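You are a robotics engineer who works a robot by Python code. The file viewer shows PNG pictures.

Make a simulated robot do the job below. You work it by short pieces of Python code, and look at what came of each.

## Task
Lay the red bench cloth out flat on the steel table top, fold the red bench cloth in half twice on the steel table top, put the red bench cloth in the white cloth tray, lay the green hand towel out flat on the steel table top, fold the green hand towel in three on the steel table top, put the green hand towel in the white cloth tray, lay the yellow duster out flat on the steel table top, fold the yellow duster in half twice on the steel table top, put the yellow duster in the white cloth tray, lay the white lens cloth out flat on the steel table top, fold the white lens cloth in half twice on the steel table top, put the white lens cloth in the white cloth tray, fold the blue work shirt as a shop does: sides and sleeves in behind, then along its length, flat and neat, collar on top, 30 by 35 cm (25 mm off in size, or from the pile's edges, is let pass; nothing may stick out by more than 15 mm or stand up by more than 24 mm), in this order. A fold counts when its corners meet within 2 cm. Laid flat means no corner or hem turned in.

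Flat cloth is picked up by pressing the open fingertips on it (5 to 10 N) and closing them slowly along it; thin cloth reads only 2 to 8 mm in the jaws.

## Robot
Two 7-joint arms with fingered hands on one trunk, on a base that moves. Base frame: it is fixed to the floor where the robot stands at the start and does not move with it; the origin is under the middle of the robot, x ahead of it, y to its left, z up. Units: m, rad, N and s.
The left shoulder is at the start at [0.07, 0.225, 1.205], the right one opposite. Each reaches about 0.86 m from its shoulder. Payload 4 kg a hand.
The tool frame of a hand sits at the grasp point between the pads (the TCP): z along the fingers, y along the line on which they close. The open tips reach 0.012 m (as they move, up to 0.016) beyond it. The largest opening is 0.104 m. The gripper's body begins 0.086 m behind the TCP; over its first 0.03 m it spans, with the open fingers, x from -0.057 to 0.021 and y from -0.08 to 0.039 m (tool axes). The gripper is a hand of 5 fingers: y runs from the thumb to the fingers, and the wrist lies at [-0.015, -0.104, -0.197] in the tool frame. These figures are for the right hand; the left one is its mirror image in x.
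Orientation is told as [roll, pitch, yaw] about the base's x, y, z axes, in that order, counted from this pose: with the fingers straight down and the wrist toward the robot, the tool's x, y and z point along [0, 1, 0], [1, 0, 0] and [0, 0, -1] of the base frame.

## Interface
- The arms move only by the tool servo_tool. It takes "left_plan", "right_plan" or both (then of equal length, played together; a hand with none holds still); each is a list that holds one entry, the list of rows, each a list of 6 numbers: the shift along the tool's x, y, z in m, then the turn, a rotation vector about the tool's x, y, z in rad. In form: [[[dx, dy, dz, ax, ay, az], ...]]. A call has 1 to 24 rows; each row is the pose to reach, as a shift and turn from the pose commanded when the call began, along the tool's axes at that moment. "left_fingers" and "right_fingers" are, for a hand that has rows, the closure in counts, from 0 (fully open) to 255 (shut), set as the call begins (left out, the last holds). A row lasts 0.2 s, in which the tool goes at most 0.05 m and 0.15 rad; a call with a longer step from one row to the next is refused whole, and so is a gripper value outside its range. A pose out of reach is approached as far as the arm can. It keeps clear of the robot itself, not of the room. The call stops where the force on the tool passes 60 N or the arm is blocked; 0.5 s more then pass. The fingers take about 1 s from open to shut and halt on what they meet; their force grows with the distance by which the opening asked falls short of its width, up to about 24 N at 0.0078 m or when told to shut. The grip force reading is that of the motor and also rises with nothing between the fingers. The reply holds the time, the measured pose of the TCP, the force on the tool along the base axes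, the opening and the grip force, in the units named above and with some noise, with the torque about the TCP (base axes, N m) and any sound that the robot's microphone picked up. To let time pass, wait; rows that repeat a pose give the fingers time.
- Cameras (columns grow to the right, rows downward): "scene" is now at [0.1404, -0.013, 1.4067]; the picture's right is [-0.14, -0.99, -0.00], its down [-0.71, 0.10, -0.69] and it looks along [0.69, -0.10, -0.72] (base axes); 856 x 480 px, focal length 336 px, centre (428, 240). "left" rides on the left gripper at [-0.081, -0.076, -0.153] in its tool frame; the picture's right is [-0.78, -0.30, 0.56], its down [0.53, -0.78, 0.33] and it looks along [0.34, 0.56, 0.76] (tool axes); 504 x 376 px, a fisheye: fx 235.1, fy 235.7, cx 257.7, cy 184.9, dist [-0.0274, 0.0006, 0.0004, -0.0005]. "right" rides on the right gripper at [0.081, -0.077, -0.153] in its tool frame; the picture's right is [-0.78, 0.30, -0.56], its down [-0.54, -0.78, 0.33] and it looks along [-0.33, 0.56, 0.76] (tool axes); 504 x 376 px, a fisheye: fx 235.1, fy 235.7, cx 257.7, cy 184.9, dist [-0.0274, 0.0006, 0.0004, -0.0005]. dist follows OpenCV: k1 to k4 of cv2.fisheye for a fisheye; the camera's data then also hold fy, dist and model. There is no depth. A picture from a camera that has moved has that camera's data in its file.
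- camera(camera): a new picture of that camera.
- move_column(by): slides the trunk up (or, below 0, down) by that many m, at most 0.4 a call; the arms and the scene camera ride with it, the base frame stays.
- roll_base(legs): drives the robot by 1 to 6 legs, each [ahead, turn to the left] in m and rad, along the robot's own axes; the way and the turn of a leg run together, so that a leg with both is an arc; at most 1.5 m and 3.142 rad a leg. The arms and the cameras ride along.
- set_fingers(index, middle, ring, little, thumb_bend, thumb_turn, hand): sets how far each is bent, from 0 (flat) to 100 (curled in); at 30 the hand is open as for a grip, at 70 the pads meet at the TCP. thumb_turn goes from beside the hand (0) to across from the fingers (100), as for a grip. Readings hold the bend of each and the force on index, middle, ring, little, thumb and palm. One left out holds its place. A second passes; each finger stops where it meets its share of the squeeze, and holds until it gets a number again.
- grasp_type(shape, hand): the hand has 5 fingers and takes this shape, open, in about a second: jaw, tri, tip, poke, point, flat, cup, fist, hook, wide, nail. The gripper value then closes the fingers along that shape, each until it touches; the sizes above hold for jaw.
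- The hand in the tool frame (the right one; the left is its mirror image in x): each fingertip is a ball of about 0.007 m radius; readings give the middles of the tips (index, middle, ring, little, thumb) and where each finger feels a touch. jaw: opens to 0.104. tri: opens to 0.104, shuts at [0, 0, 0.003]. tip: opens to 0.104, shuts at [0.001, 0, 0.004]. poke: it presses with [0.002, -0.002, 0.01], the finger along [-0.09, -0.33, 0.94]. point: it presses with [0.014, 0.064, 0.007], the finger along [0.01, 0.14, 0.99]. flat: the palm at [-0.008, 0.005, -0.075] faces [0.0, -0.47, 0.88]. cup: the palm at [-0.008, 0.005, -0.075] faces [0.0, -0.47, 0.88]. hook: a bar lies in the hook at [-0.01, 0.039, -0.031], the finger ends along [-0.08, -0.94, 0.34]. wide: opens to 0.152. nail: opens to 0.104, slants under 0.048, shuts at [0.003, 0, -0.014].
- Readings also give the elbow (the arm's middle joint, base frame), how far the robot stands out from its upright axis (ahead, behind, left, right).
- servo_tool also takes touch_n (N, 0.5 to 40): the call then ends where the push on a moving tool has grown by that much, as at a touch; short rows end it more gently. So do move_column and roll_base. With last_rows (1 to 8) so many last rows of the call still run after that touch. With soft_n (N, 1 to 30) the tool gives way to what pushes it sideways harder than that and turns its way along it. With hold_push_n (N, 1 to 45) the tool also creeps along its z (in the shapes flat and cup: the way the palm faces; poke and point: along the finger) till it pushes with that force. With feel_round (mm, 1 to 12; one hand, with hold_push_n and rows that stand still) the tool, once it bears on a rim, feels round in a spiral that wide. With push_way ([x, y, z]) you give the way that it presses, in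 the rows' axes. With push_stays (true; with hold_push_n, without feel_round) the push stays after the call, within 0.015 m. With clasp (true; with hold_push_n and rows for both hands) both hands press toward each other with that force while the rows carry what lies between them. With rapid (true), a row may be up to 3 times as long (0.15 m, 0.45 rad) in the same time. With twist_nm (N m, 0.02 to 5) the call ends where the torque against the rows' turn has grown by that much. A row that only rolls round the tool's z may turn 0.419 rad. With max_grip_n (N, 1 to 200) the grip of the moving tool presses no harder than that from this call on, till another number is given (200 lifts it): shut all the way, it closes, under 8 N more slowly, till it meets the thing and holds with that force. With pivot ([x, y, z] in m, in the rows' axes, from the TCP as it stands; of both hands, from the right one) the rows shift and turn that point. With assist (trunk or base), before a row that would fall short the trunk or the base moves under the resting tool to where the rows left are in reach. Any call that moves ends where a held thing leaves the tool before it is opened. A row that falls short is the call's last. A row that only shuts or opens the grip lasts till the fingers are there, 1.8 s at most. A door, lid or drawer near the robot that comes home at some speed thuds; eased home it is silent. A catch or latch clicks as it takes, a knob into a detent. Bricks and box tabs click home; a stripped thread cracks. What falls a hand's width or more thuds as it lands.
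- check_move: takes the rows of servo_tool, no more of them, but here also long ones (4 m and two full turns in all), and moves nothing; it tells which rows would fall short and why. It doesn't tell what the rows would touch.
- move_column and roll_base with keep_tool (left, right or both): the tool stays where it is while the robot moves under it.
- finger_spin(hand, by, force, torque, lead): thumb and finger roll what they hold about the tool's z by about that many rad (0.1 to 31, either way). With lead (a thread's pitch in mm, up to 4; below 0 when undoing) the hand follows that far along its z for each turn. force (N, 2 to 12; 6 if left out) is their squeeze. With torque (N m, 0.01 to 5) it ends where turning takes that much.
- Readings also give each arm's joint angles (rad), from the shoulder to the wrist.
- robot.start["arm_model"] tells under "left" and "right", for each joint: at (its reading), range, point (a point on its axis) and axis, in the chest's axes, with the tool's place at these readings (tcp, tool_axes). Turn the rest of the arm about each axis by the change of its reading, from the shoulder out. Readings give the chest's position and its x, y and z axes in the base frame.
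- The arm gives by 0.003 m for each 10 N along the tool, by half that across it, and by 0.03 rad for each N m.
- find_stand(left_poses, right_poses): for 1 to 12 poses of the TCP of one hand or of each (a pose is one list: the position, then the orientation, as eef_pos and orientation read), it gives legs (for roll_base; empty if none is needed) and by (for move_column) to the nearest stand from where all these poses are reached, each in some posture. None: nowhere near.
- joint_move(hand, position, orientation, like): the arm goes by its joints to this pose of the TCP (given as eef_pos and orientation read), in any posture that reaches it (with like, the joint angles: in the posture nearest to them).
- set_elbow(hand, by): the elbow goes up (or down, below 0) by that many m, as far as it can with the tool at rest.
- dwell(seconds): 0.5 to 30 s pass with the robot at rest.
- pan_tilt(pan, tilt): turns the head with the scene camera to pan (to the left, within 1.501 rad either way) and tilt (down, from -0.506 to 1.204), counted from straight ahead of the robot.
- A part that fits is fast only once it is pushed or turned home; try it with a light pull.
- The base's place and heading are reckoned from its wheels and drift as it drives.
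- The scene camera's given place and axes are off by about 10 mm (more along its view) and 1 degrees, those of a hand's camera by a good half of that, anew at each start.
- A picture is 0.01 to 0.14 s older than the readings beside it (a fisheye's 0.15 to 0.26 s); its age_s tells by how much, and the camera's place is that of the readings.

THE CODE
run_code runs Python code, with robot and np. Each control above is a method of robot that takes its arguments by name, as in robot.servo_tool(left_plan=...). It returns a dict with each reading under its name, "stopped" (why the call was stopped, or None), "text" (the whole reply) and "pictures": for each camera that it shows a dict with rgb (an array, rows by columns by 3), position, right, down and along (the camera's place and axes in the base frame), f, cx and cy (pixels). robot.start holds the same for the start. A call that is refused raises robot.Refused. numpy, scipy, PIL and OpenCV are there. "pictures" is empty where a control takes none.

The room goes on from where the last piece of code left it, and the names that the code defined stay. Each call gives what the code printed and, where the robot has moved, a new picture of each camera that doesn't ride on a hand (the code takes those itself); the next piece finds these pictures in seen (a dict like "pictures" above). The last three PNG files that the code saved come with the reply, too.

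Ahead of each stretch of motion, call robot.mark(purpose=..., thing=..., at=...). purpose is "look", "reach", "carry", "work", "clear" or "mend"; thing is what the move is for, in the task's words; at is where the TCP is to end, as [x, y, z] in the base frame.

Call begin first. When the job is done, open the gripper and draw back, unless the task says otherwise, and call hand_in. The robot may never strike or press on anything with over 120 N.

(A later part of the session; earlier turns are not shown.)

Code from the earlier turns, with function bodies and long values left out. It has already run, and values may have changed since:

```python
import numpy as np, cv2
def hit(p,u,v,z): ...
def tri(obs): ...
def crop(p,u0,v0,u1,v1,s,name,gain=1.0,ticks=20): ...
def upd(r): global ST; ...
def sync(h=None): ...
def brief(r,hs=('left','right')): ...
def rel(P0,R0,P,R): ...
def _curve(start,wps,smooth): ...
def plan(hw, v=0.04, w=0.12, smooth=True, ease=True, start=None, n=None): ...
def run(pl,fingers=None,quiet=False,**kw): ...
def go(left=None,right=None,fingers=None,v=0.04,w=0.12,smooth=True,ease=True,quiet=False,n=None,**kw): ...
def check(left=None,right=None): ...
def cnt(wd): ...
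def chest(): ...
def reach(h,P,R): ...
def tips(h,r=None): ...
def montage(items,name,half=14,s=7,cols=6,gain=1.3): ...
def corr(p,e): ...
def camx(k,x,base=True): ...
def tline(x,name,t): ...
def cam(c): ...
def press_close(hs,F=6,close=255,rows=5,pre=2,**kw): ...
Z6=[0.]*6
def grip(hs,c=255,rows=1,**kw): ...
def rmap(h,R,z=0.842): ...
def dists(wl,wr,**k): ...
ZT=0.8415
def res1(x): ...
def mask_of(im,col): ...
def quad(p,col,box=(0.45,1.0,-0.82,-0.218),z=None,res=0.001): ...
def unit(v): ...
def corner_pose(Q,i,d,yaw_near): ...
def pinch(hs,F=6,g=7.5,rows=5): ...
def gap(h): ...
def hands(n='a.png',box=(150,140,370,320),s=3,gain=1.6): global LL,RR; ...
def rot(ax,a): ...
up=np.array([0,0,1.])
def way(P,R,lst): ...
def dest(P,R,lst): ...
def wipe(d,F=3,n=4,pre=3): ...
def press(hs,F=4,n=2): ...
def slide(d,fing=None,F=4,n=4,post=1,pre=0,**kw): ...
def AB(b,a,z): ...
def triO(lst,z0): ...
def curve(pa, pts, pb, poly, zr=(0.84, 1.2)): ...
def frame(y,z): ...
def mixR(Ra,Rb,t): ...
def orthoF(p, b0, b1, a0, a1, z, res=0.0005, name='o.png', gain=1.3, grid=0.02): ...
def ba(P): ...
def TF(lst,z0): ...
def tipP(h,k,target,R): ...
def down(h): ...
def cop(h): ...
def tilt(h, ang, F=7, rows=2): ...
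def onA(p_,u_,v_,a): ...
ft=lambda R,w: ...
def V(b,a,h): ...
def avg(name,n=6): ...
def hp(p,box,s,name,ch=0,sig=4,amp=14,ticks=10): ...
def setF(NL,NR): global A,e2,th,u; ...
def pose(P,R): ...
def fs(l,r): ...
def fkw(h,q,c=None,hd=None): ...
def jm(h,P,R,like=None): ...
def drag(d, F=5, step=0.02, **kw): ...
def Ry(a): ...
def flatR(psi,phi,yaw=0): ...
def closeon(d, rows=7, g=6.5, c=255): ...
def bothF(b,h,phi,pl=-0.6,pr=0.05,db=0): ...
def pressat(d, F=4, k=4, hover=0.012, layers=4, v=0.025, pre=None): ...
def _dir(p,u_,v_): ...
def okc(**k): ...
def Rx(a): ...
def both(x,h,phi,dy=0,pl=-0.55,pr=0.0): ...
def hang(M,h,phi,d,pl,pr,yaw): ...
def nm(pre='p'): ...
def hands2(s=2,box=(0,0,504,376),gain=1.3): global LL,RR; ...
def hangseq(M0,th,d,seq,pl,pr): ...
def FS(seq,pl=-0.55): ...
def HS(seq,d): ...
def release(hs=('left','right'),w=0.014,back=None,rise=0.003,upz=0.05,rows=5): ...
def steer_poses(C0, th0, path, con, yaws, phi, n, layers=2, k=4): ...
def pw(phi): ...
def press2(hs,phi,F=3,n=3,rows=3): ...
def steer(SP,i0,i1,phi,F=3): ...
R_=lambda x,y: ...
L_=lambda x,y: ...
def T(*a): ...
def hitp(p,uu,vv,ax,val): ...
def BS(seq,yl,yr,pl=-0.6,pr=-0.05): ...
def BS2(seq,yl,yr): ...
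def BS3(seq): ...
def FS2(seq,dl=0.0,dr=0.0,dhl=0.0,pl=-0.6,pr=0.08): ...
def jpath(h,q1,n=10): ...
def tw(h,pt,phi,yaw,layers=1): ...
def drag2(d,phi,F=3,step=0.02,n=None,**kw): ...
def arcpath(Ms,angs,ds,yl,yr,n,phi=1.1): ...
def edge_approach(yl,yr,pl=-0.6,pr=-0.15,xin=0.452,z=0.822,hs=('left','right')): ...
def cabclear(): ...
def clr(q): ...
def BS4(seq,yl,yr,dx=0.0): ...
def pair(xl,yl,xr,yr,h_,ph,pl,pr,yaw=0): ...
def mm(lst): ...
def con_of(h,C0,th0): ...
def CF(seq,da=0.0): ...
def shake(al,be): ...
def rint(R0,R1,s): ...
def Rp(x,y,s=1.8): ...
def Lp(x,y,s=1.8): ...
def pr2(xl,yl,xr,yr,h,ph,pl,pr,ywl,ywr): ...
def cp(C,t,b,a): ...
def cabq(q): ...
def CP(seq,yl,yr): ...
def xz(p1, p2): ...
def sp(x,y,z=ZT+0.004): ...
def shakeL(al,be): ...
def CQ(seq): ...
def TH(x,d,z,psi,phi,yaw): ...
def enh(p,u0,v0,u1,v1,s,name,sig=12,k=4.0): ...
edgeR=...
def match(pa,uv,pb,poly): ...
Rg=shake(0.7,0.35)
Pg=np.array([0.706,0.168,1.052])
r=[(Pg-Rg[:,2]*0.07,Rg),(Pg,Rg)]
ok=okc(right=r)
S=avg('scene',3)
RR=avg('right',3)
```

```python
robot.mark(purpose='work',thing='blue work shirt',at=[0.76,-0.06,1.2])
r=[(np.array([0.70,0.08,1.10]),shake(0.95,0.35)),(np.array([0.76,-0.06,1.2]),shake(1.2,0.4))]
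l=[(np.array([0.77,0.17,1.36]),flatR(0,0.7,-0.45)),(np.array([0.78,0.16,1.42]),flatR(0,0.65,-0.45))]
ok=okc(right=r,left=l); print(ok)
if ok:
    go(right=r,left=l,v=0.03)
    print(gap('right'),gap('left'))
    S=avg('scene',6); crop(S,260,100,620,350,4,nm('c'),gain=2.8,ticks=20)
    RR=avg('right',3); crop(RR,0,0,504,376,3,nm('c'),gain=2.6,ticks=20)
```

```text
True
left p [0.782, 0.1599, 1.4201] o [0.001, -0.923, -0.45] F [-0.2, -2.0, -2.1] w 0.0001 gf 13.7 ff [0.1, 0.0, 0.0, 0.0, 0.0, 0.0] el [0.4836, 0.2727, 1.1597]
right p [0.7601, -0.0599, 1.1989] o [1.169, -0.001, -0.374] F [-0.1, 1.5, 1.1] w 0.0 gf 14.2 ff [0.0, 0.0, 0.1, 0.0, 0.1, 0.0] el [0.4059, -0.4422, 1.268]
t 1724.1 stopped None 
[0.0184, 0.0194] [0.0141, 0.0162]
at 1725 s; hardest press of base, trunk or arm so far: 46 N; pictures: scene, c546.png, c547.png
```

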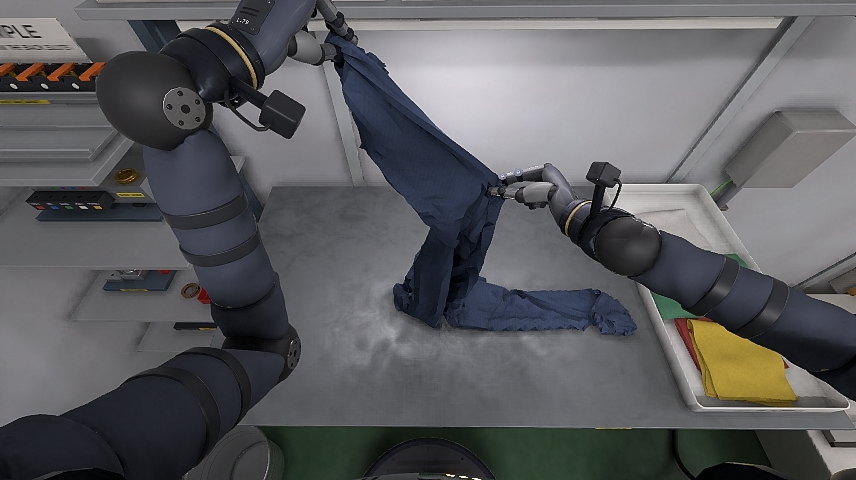

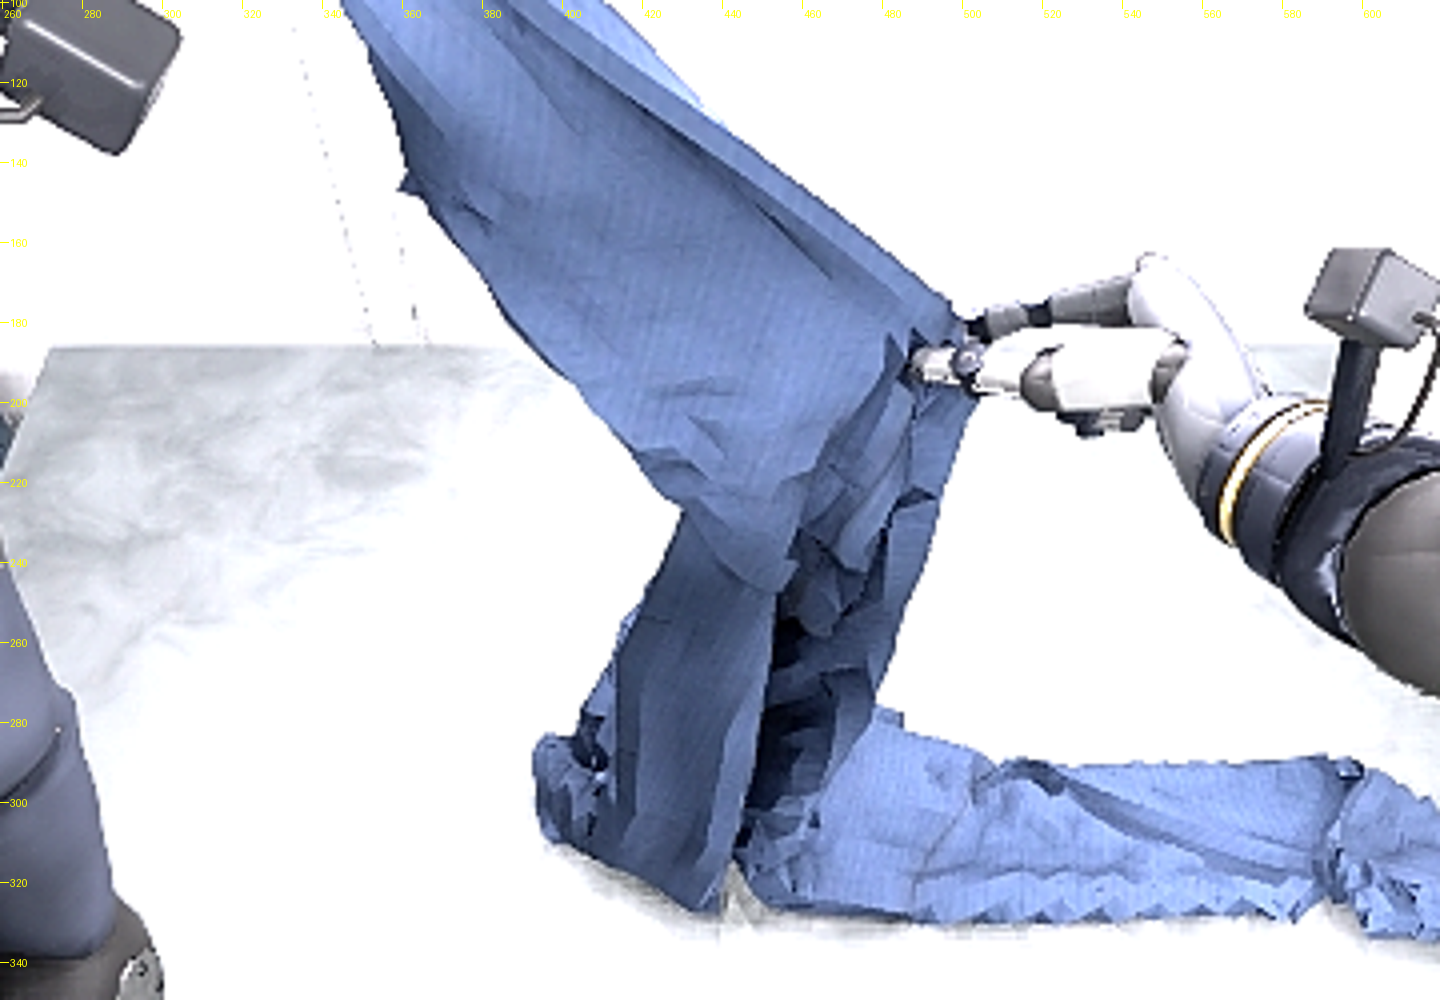

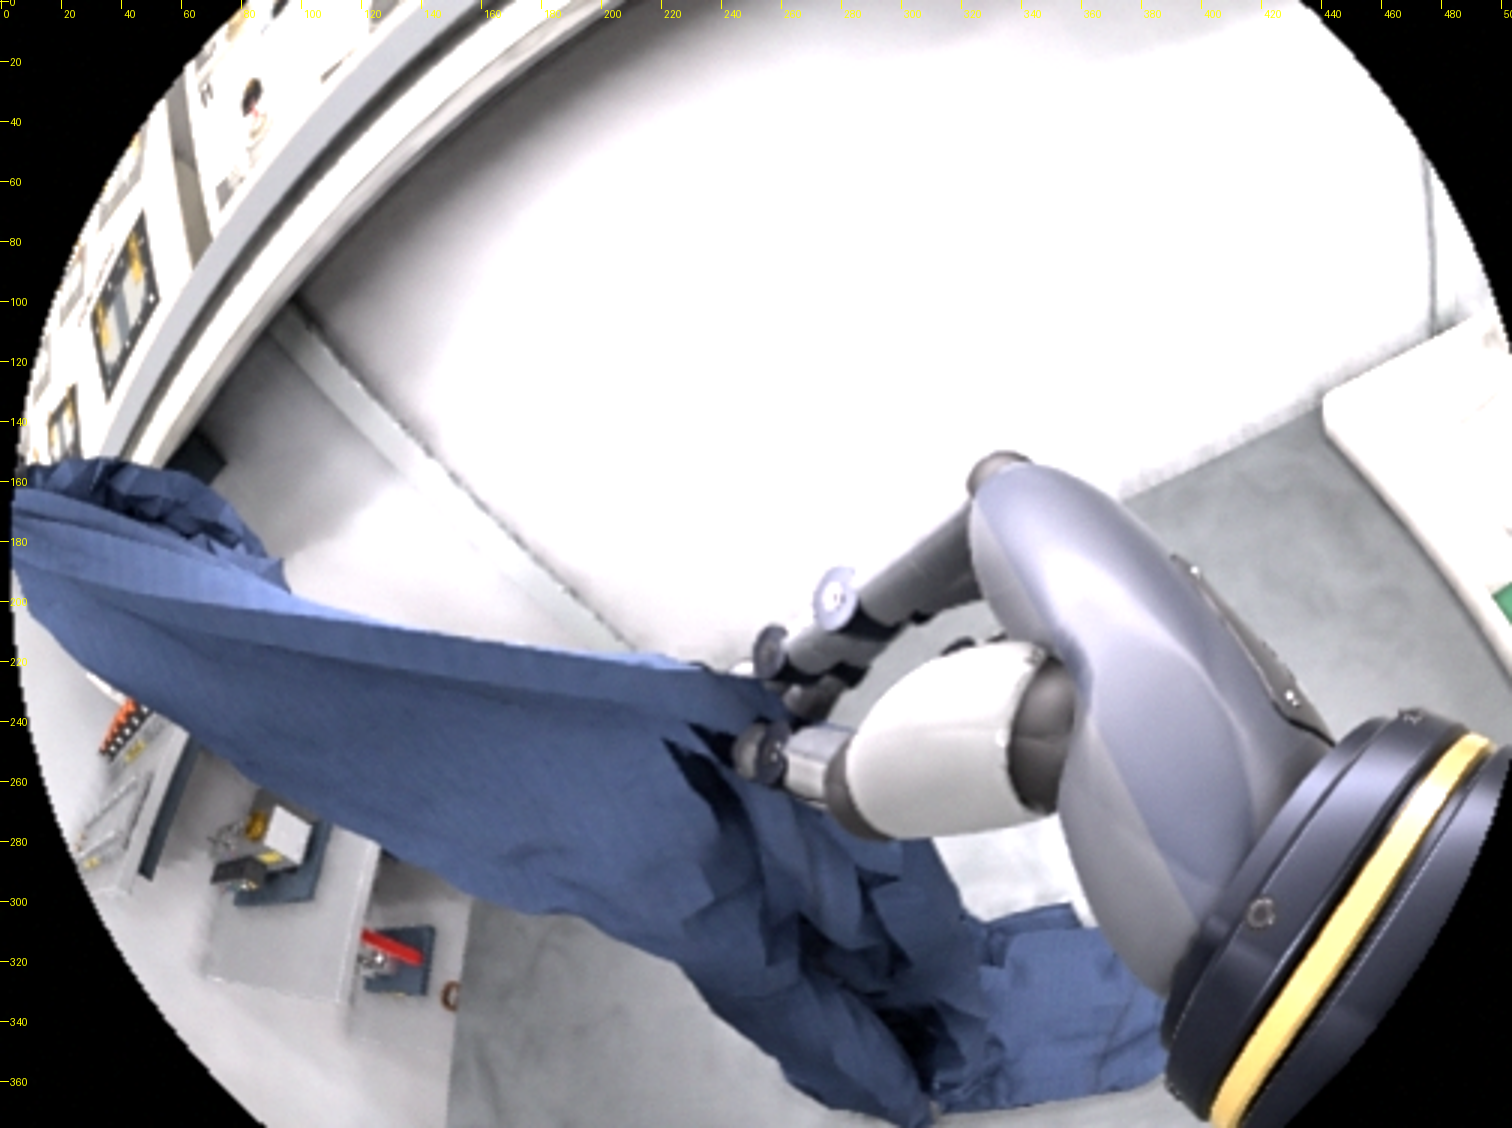

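```python
robot.mark(purpose='carry',thing='blue work shirt',at=[0.6,0.0,1.0])
l=[(np.array([0.67,0.13,1.27]),flatR(0,0.75,-0.7)),(np.array([0.60,0.04,1.10]),flatR(0,0.85,-0.95)),(np.array([0.60,-0.01,1.0]),flatR(0,0.9,-1.0))]
ok=okc(left=l); print(ok)
if ok:
    go(left=l,v=0.035)
    release(hs=('left',),w=0.06,rise=0.0,rows=4)
    robot.mark(purpose='reach',thing='blue work shirt',at=[0.72,0.3,1.0])
    l=[(np.array([0.585,0.08,1.04]),flatR(0,0.9,-1.0)),(np.array([0.70,0.29,1.02]),flatR(0,1.0,-0.9))]
    ok=okc(left=l); print(ok)
    if ok: go(left=l,v=0.04)
    print(gap('right'),gap('left'))
    S=avg('scene',6); crop(S,300,140,620,400,4,nm('c'),gain=2.8,ticks=20)
    LL=avg('left',4); crop(LL,0,0,504,376,3,nm('c'),gain=2.6,ticks=20)
```

```text
True
left p [0.6018, -0.0109, 1.001] o [-0.004, -0.677, -0.997] F [1.2, 0.4, 1.7] w 0.0001 gf 13.6 ff [0.0, 0.1, 0.1, 0.1, 0.0, 0.0] el [0.2448, 0.3405, 1.1034]
t 1728.9 stopped None 
[[0.0746, 0.0751]]
True
left p [0.7008, 0.2916, 1.0225] o [-0.003, -0.57, -0.904] F [0.2, 0.2, 0.5] w 0.06 gf 0.1 ff [0.0, 0.1, 0.0, 0.0, 0.0, 0.0] el [0.2855, 0.4903, 1.1728]
t 1734.1 stopped None 
[0.0184, 0.0182] [0.0746, 0.0751]
at 1734 s; hardest press of base, trunk or arm so far: 46 N; pictures: scene, c548.png, c549.png
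```

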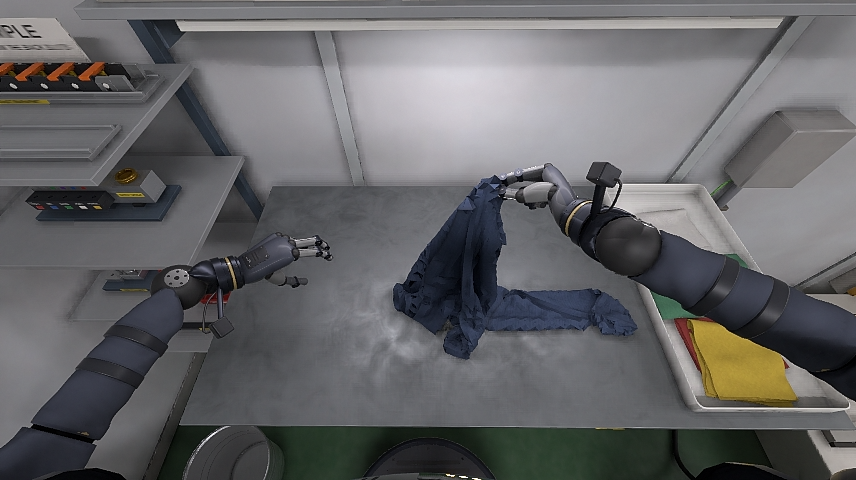

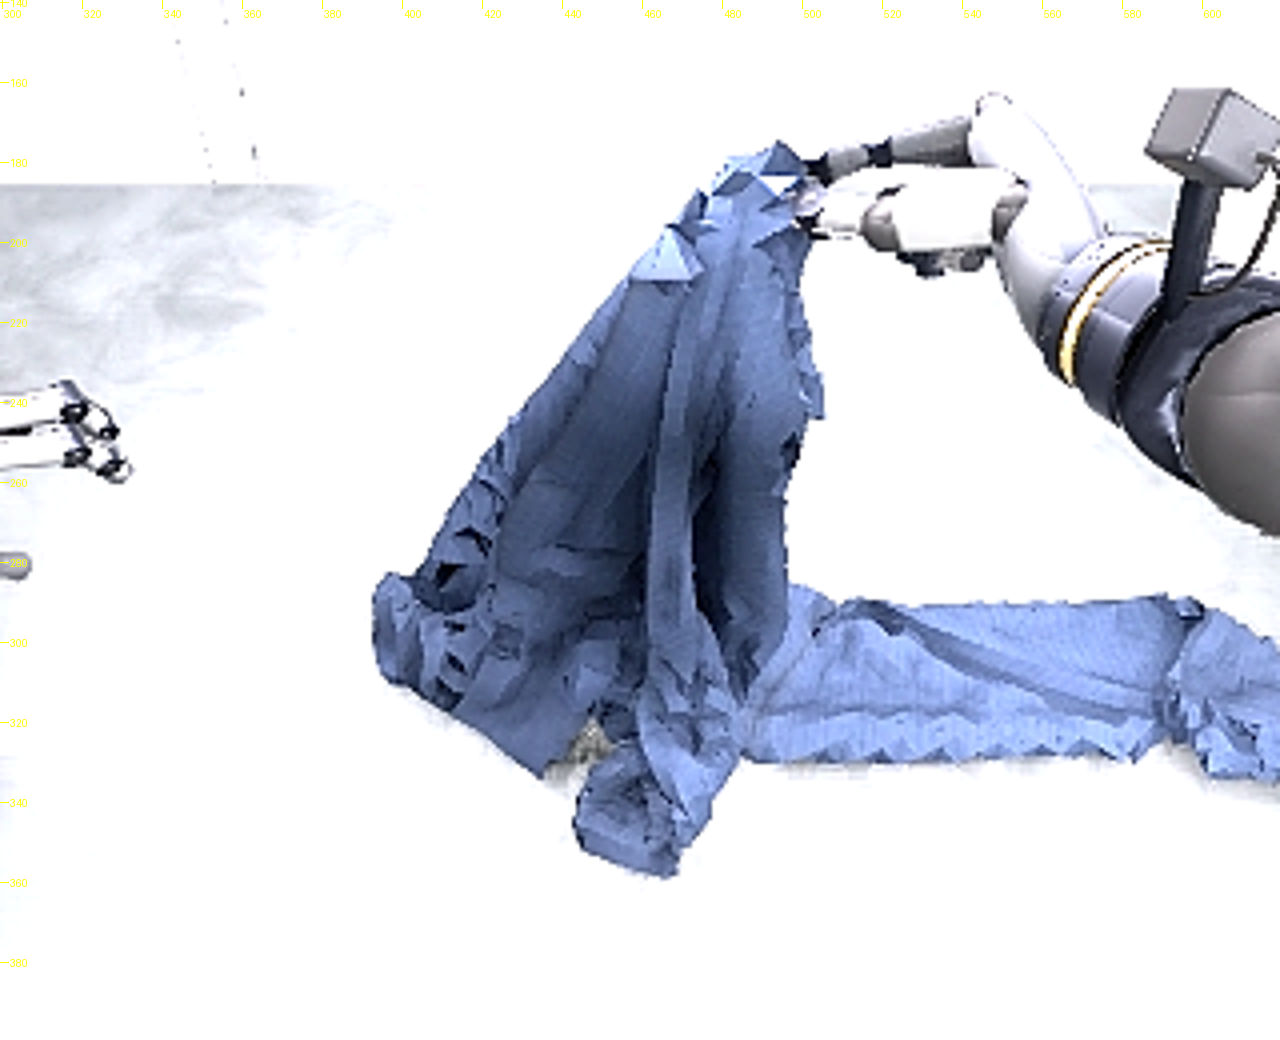

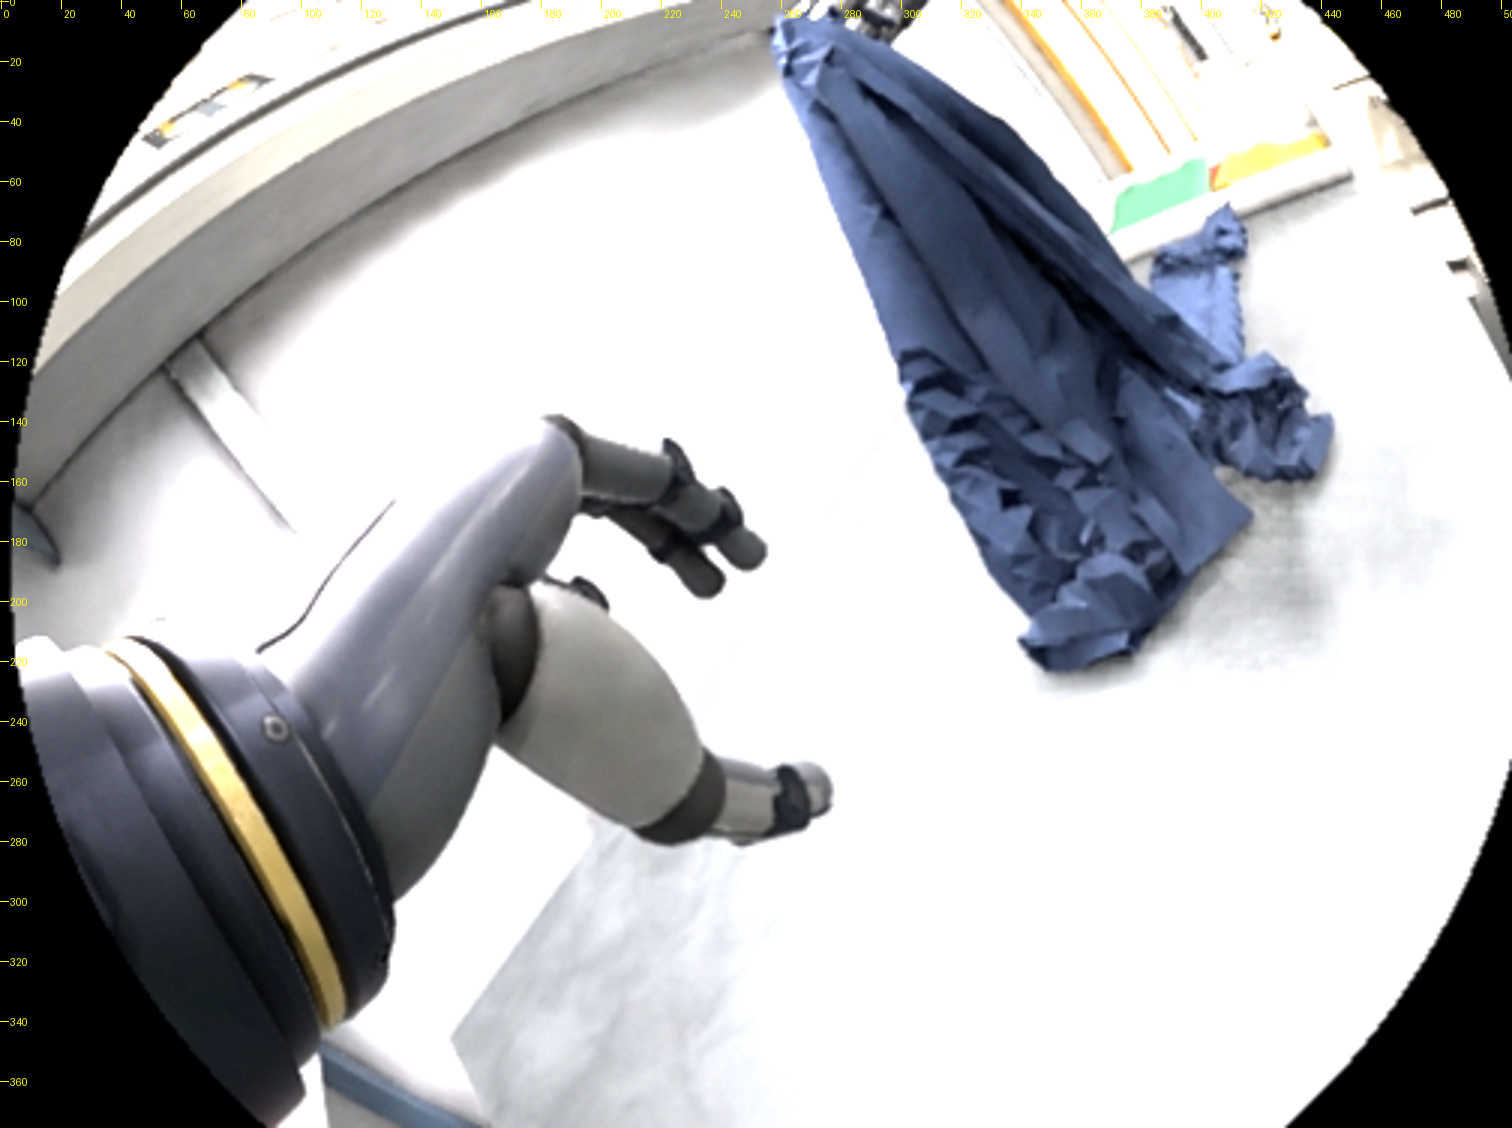

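```python
LL=avg('left',10); S=avg('scene',8)
crop(LL,280,80,450,235,8,nm('c'),gain=2.4,ticks=10)
enh(LL,280,80,450,235,8,nm('e'),sig=5,k=4)
T((S,435,333),(LL,416,171)); T((S,396,283),(LL,339,212)); T((S,398,310),(LL,377,219)); T((S,466,197),(LL,273,10))
```

```text
[0.6421 0.0404 0.8322] [0.0027, 0.0027]
[0.7614 0.1423 0.8573] [0.0032, 0.0032]
[0.7032 0.1347 0.8242] [0.0034, 0.0034]
[ 0.7382 -0.009   1.1907] [0.004, 0.004]
at 1734 s; hardest press of base, trunk or arm so far: 46 N; pictures: c550.png, e551.png
```

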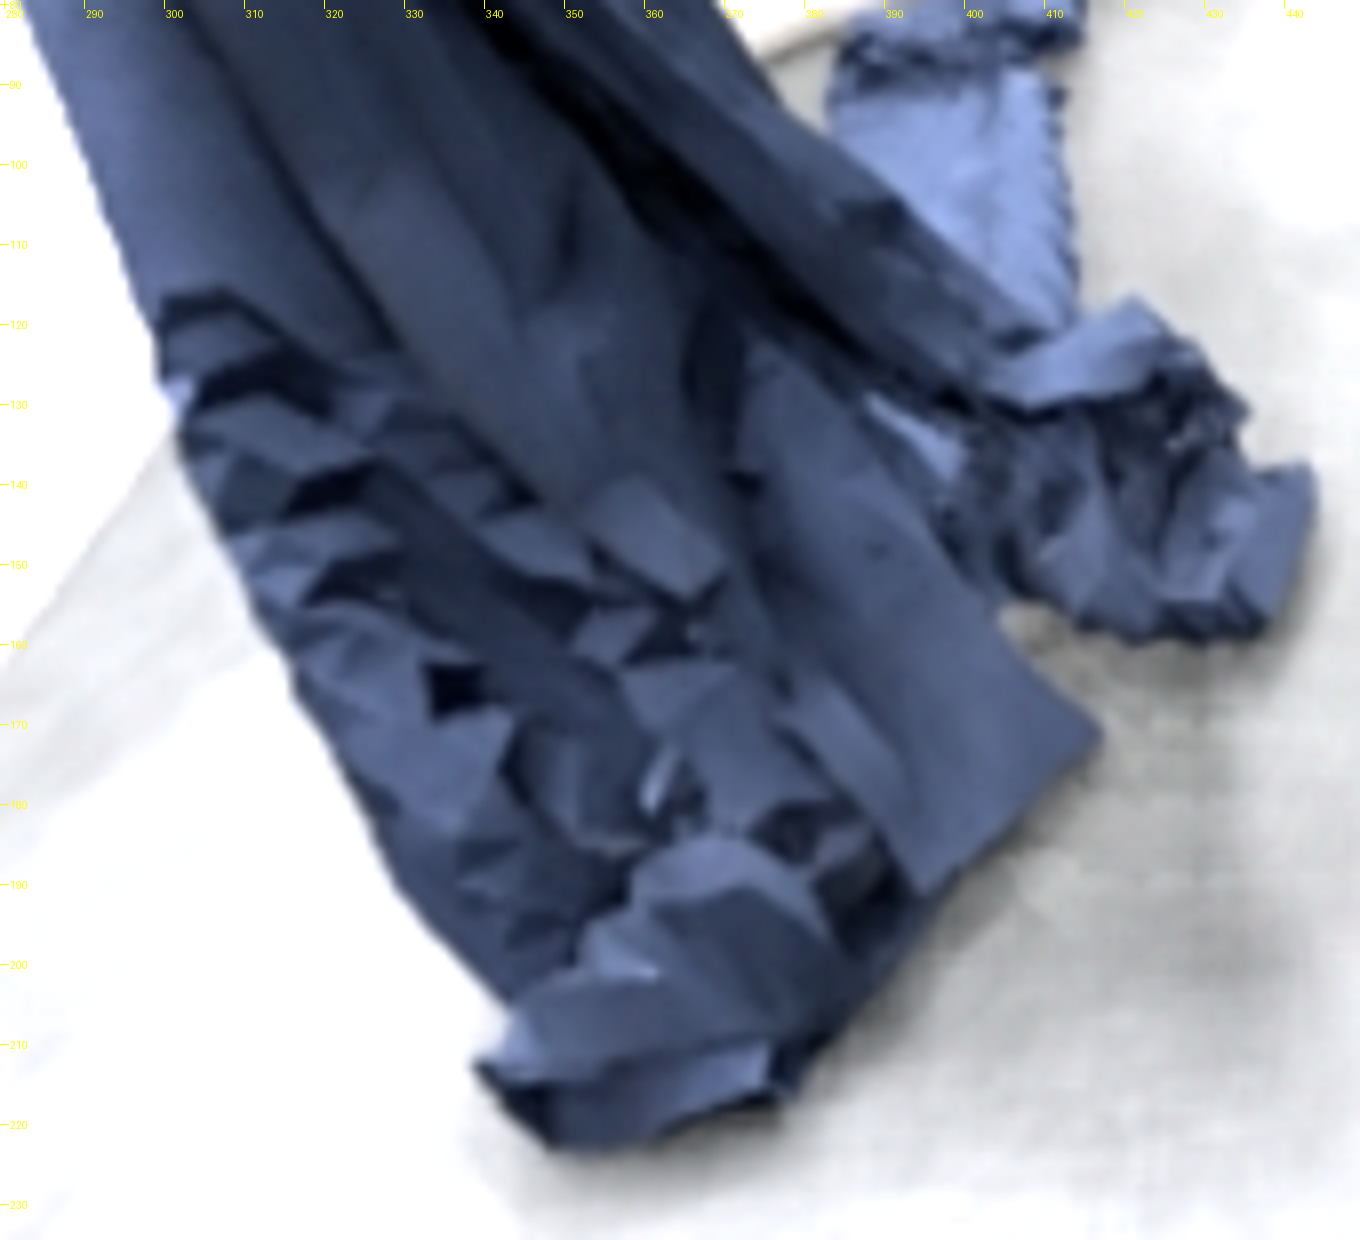

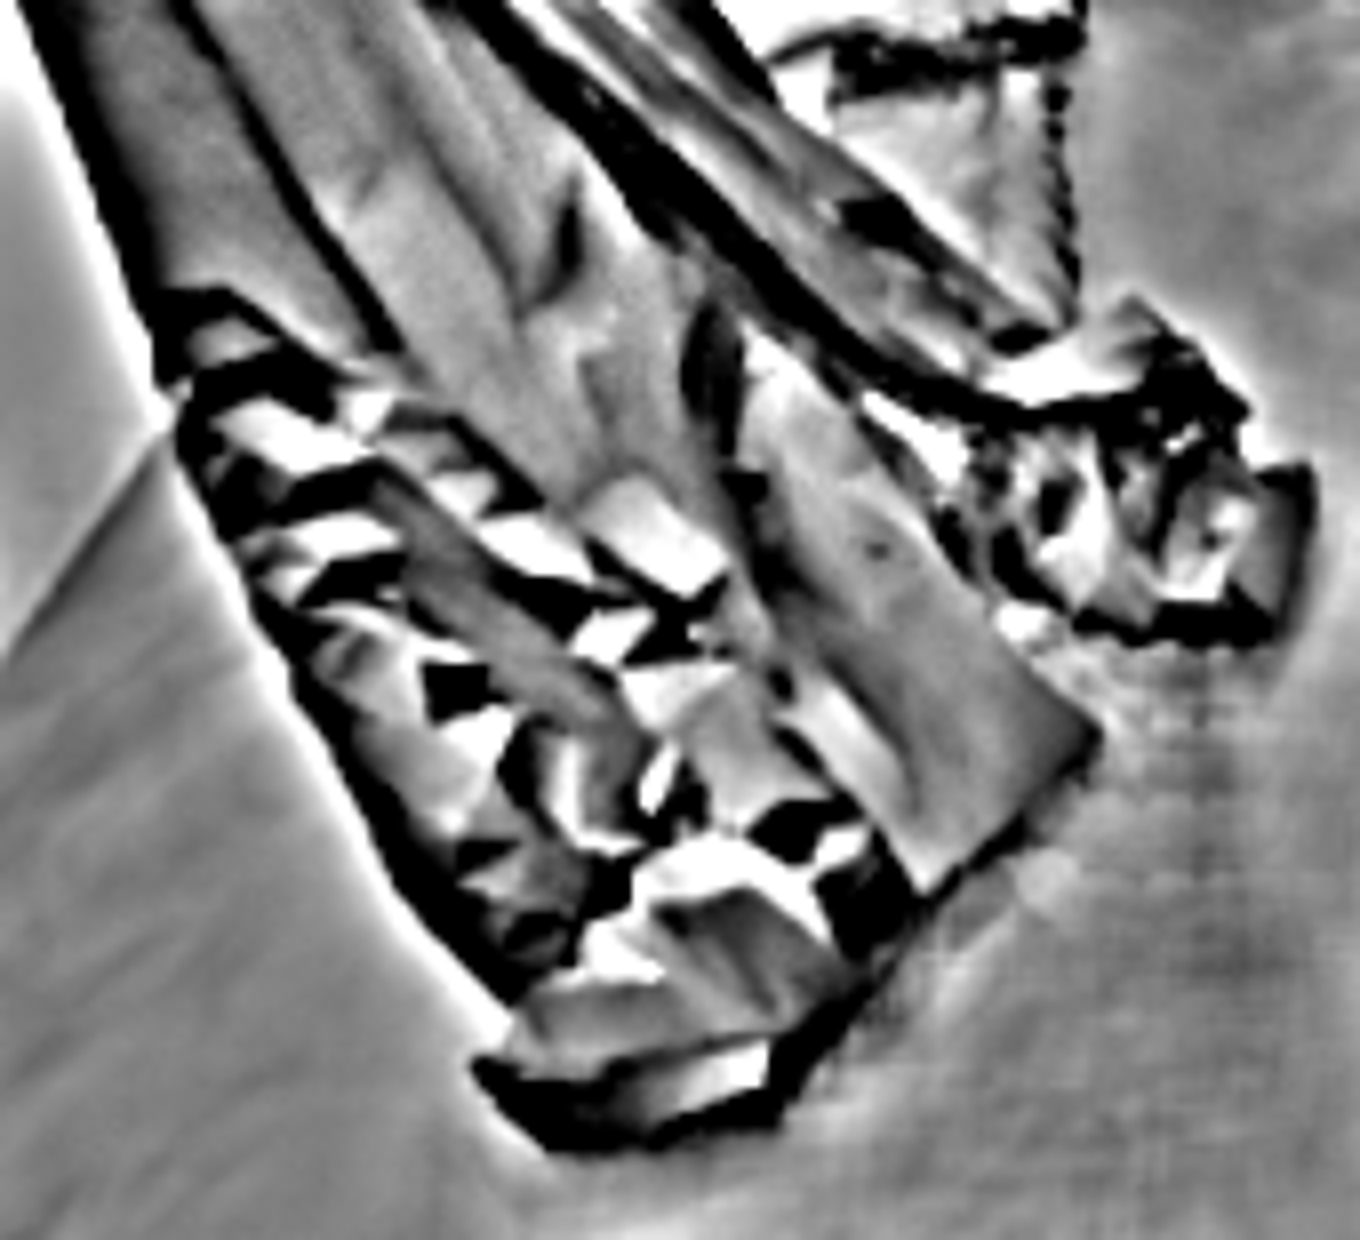

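```python
print(hit(S,435,333,ZT+0.004),hit(LL,416,171,ZT+0.004),hit(LL,404,156,ZT+0.006),hit(LL,395,191,ZT+0.006))
Rg=flatR(0,1.5,-0.15); Pg=np.array([0.660,0.040,ZT+0.016])
robot.mark(purpose='reach',thing='blue work shirt',at=list(Pg))
l=[(np.array([0.655,0.10,0.93]),flatR(0,1.4,-0.35)),(Pg+np.array([-0.004,0.003,0.035]),Rg),(Pg,Rg)]
ok=okc(left=l); print(ok)
if ok:
    go(left=l,v=0.035,fingers={'left':cnt(0.04)})
    LL=avg('left',4); crop(LL,130,100,400,360,4,nm('c'),gain=2.2,ticks=20)
    print(tips('left'))
```

```text
[0.6342 0.0404 0.8455] [0.6396 0.0552 0.8455] [0.6677 0.0095 0.8475] [0.6731 0.0977 0.8475]
True
left p [0.6589, 0.0399, 0.8597] o [-0.002, -0.074, -0.153] F [0.2, 0.1, 1.4] w 0.0394 gf 0.0 ff [0.1, 0.0, 0.1, 0.0, 0.0, 0.1] el [0.4035, 0.341, 1.1231]
t 1738.3 stopped None 
[[0.6846 0.0278 0.8583]
 [0.6881 0.0444 0.8578]
 [0.6522 0.066  0.9144]
 [0.6517 0.0774 0.9207]
 [0.631  0.044  0.855 ]]
at 1740 s; hardest press of base, trunk or arm so far: 46 N; pictures: scene, c552.png
```

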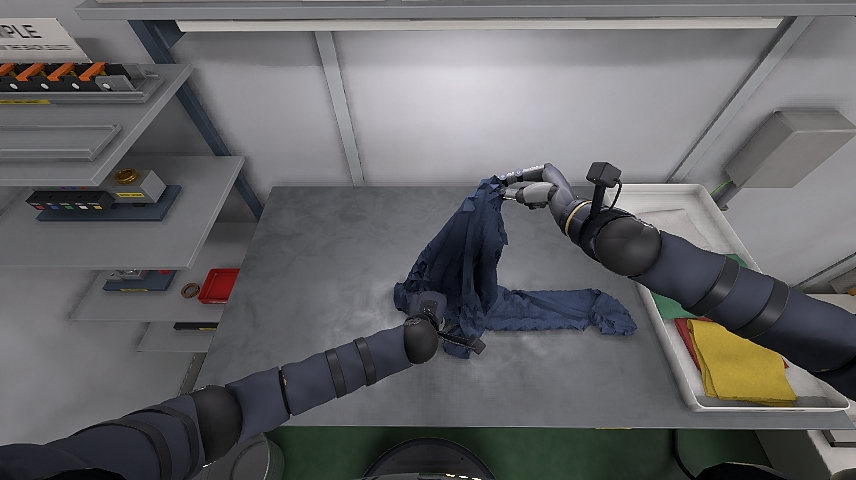

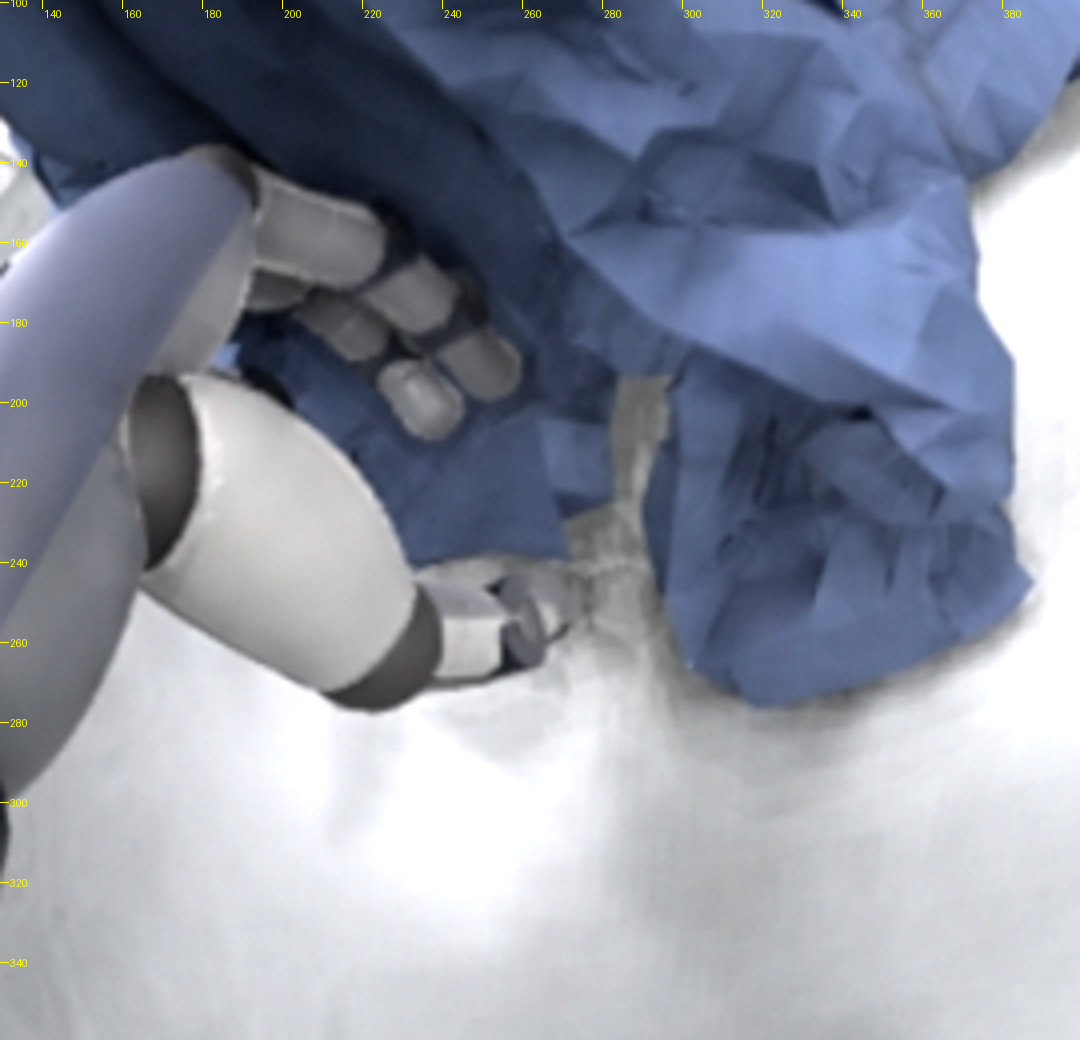

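```python
go(left=[(Pg-up*0.005,Rg)],v=0.01,quiet=True)
press2(['left'],1.5,F=4,n=2)
r=upd(robot.servo_tool(left_plan=[[[Z6[i] for i in range(6)]]*8],left_fingers=255,max_grip_n=14,hold_push_n=4,push_way=pw(1.5))); sync(); brief(r,['left']); print(gap('left'))
LL=avg('left',4); crop(LL,130,100,400,360,4,nm('c'),gain=2.2,ticks=20)
```

```text
press [([0.6588, 0.0395, 0.8553], [-0.9, 1.2, 5.2], [0.0, 0.1, 0.0, 0.0, 0.0, 0.1])]
left p [0.6587, 0.0393, 0.856] o [-0.002, -0.074, -0.154] F [-0.1, 0.8, 4.5] w 0.0001 gf 13.5 ff [0.1, 0.0, 0.0, 0.0, 0.1, 0.0] el [0.3984, 0.336, 1.1236]
t 1744.9 stopped None 
[0.0165, 0.0173]
at 1747 s; hardest press of base, trunk or arm so far: 46 N; pictures: scene, c553.png
```

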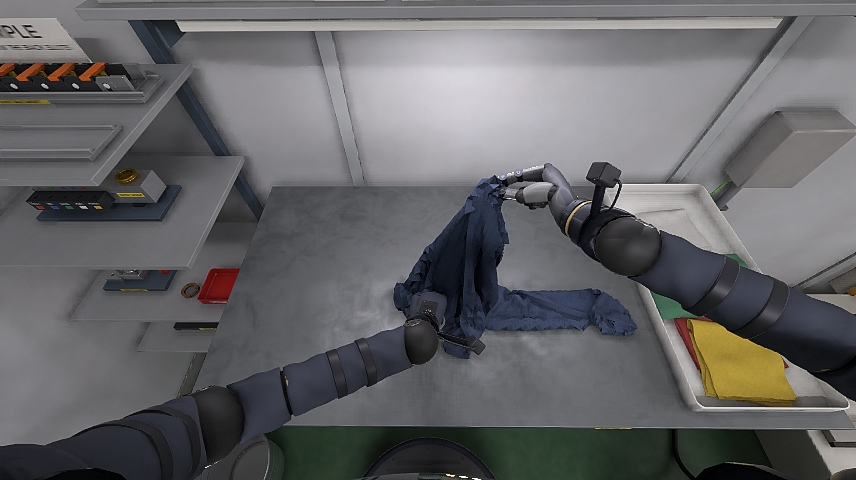

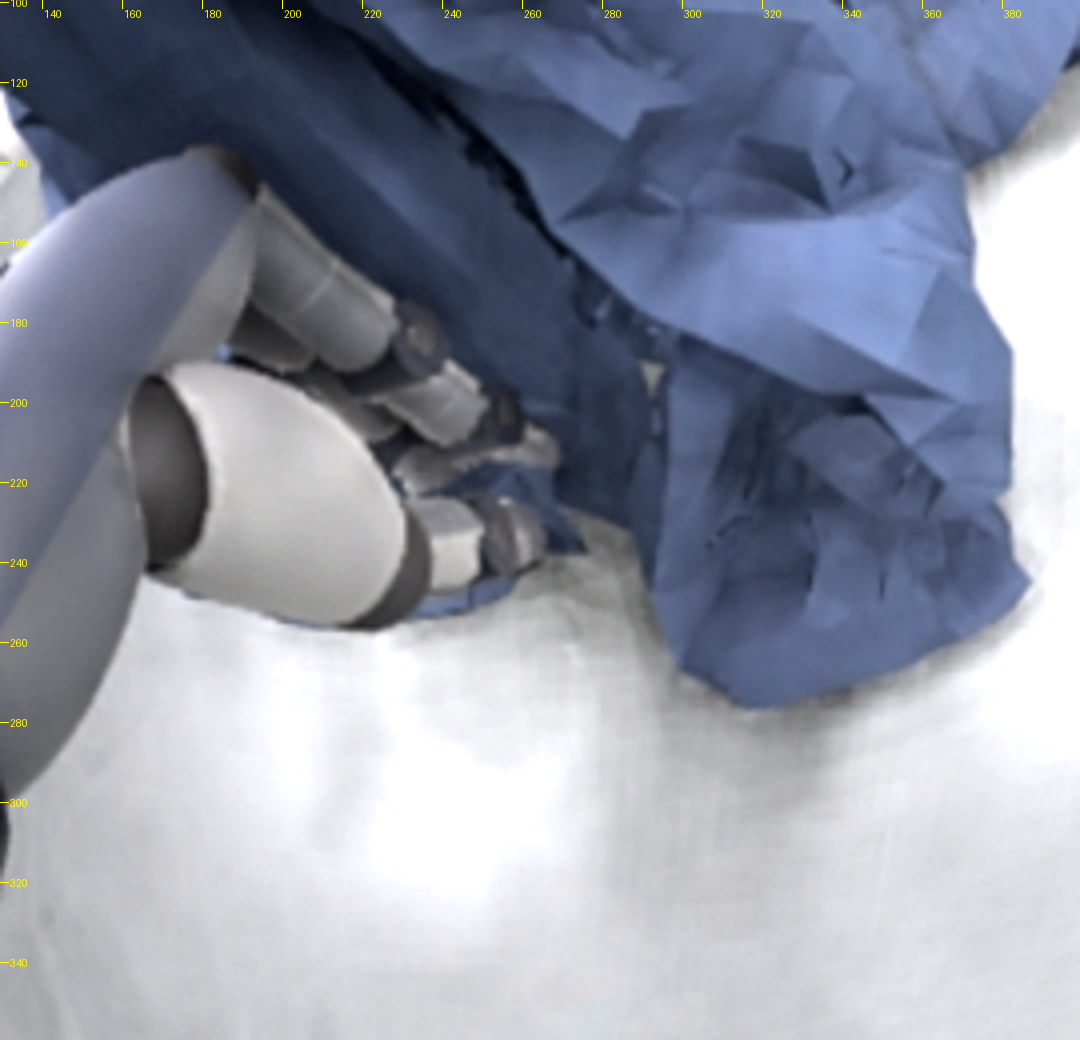

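```python
robot.mark(purpose='work',thing='blue work shirt',at=[0.74,0.28,1.42])
l=[(np.array([0.655,0.07,0.95]),flatR(0,1.35,-0.3)),(np.array([0.70,0.22,1.2]),flatR(-0.2,1.0,-0.4)),(np.array([0.73,0.27,1.42]),flatR(-0.3,0.8,-0.45))]
r=[(np.array([0.76,-0.06,1.22]),shake(1.2,0.4)),(np.array([0.755,-0.09,1.31]),shake(1.25,0.35)),(np.array([0.745,-0.13,1.43]),shake(1.3,0.3))]
ok=okc(left=l,right=r); print(ok)
if ok:
    go(left=l,right=r,v=0.035)
    print(gap('left'),gap('right'))
    upd(robot.pan_tilt(pan=0.0,tilt=0.8))
    S=avg('scene',6); crop(S,128,20,728,420,3,nm('c'),gain=2.4,ticks=20)
    hands2(s=1.8,gain=1.9)
```

```text
True
left p [0.7299, 0.2687, 1.4174] o [-0.294, -0.766, -0.457] F [0.1, -1.6, -0.9] w 0.0001 gf 13.6 ff [0.1, 0.0, 0.0, 0.0, 0.0, 0.1] el [0.3346, 0.6053, 1.4124]
right p [0.7463, -0.1309, 1.4317] o [1.27, 0.003, -0.274] F [1.5, 0.3, -2.0] w 0.0 gf 13.7 ff [0.0, 0.0, 0.0, 0.0, 0.1, 0.0] el [0.3702, -0.4909, 1.4069]
t 1752.2 stopped None 
[0.017, 0.0173] [0.0172, 0.0182]
at 1755 s; hardest press of base, trunk or arm so far: 46 N; pictures: scene, c554.png, h555.png
```

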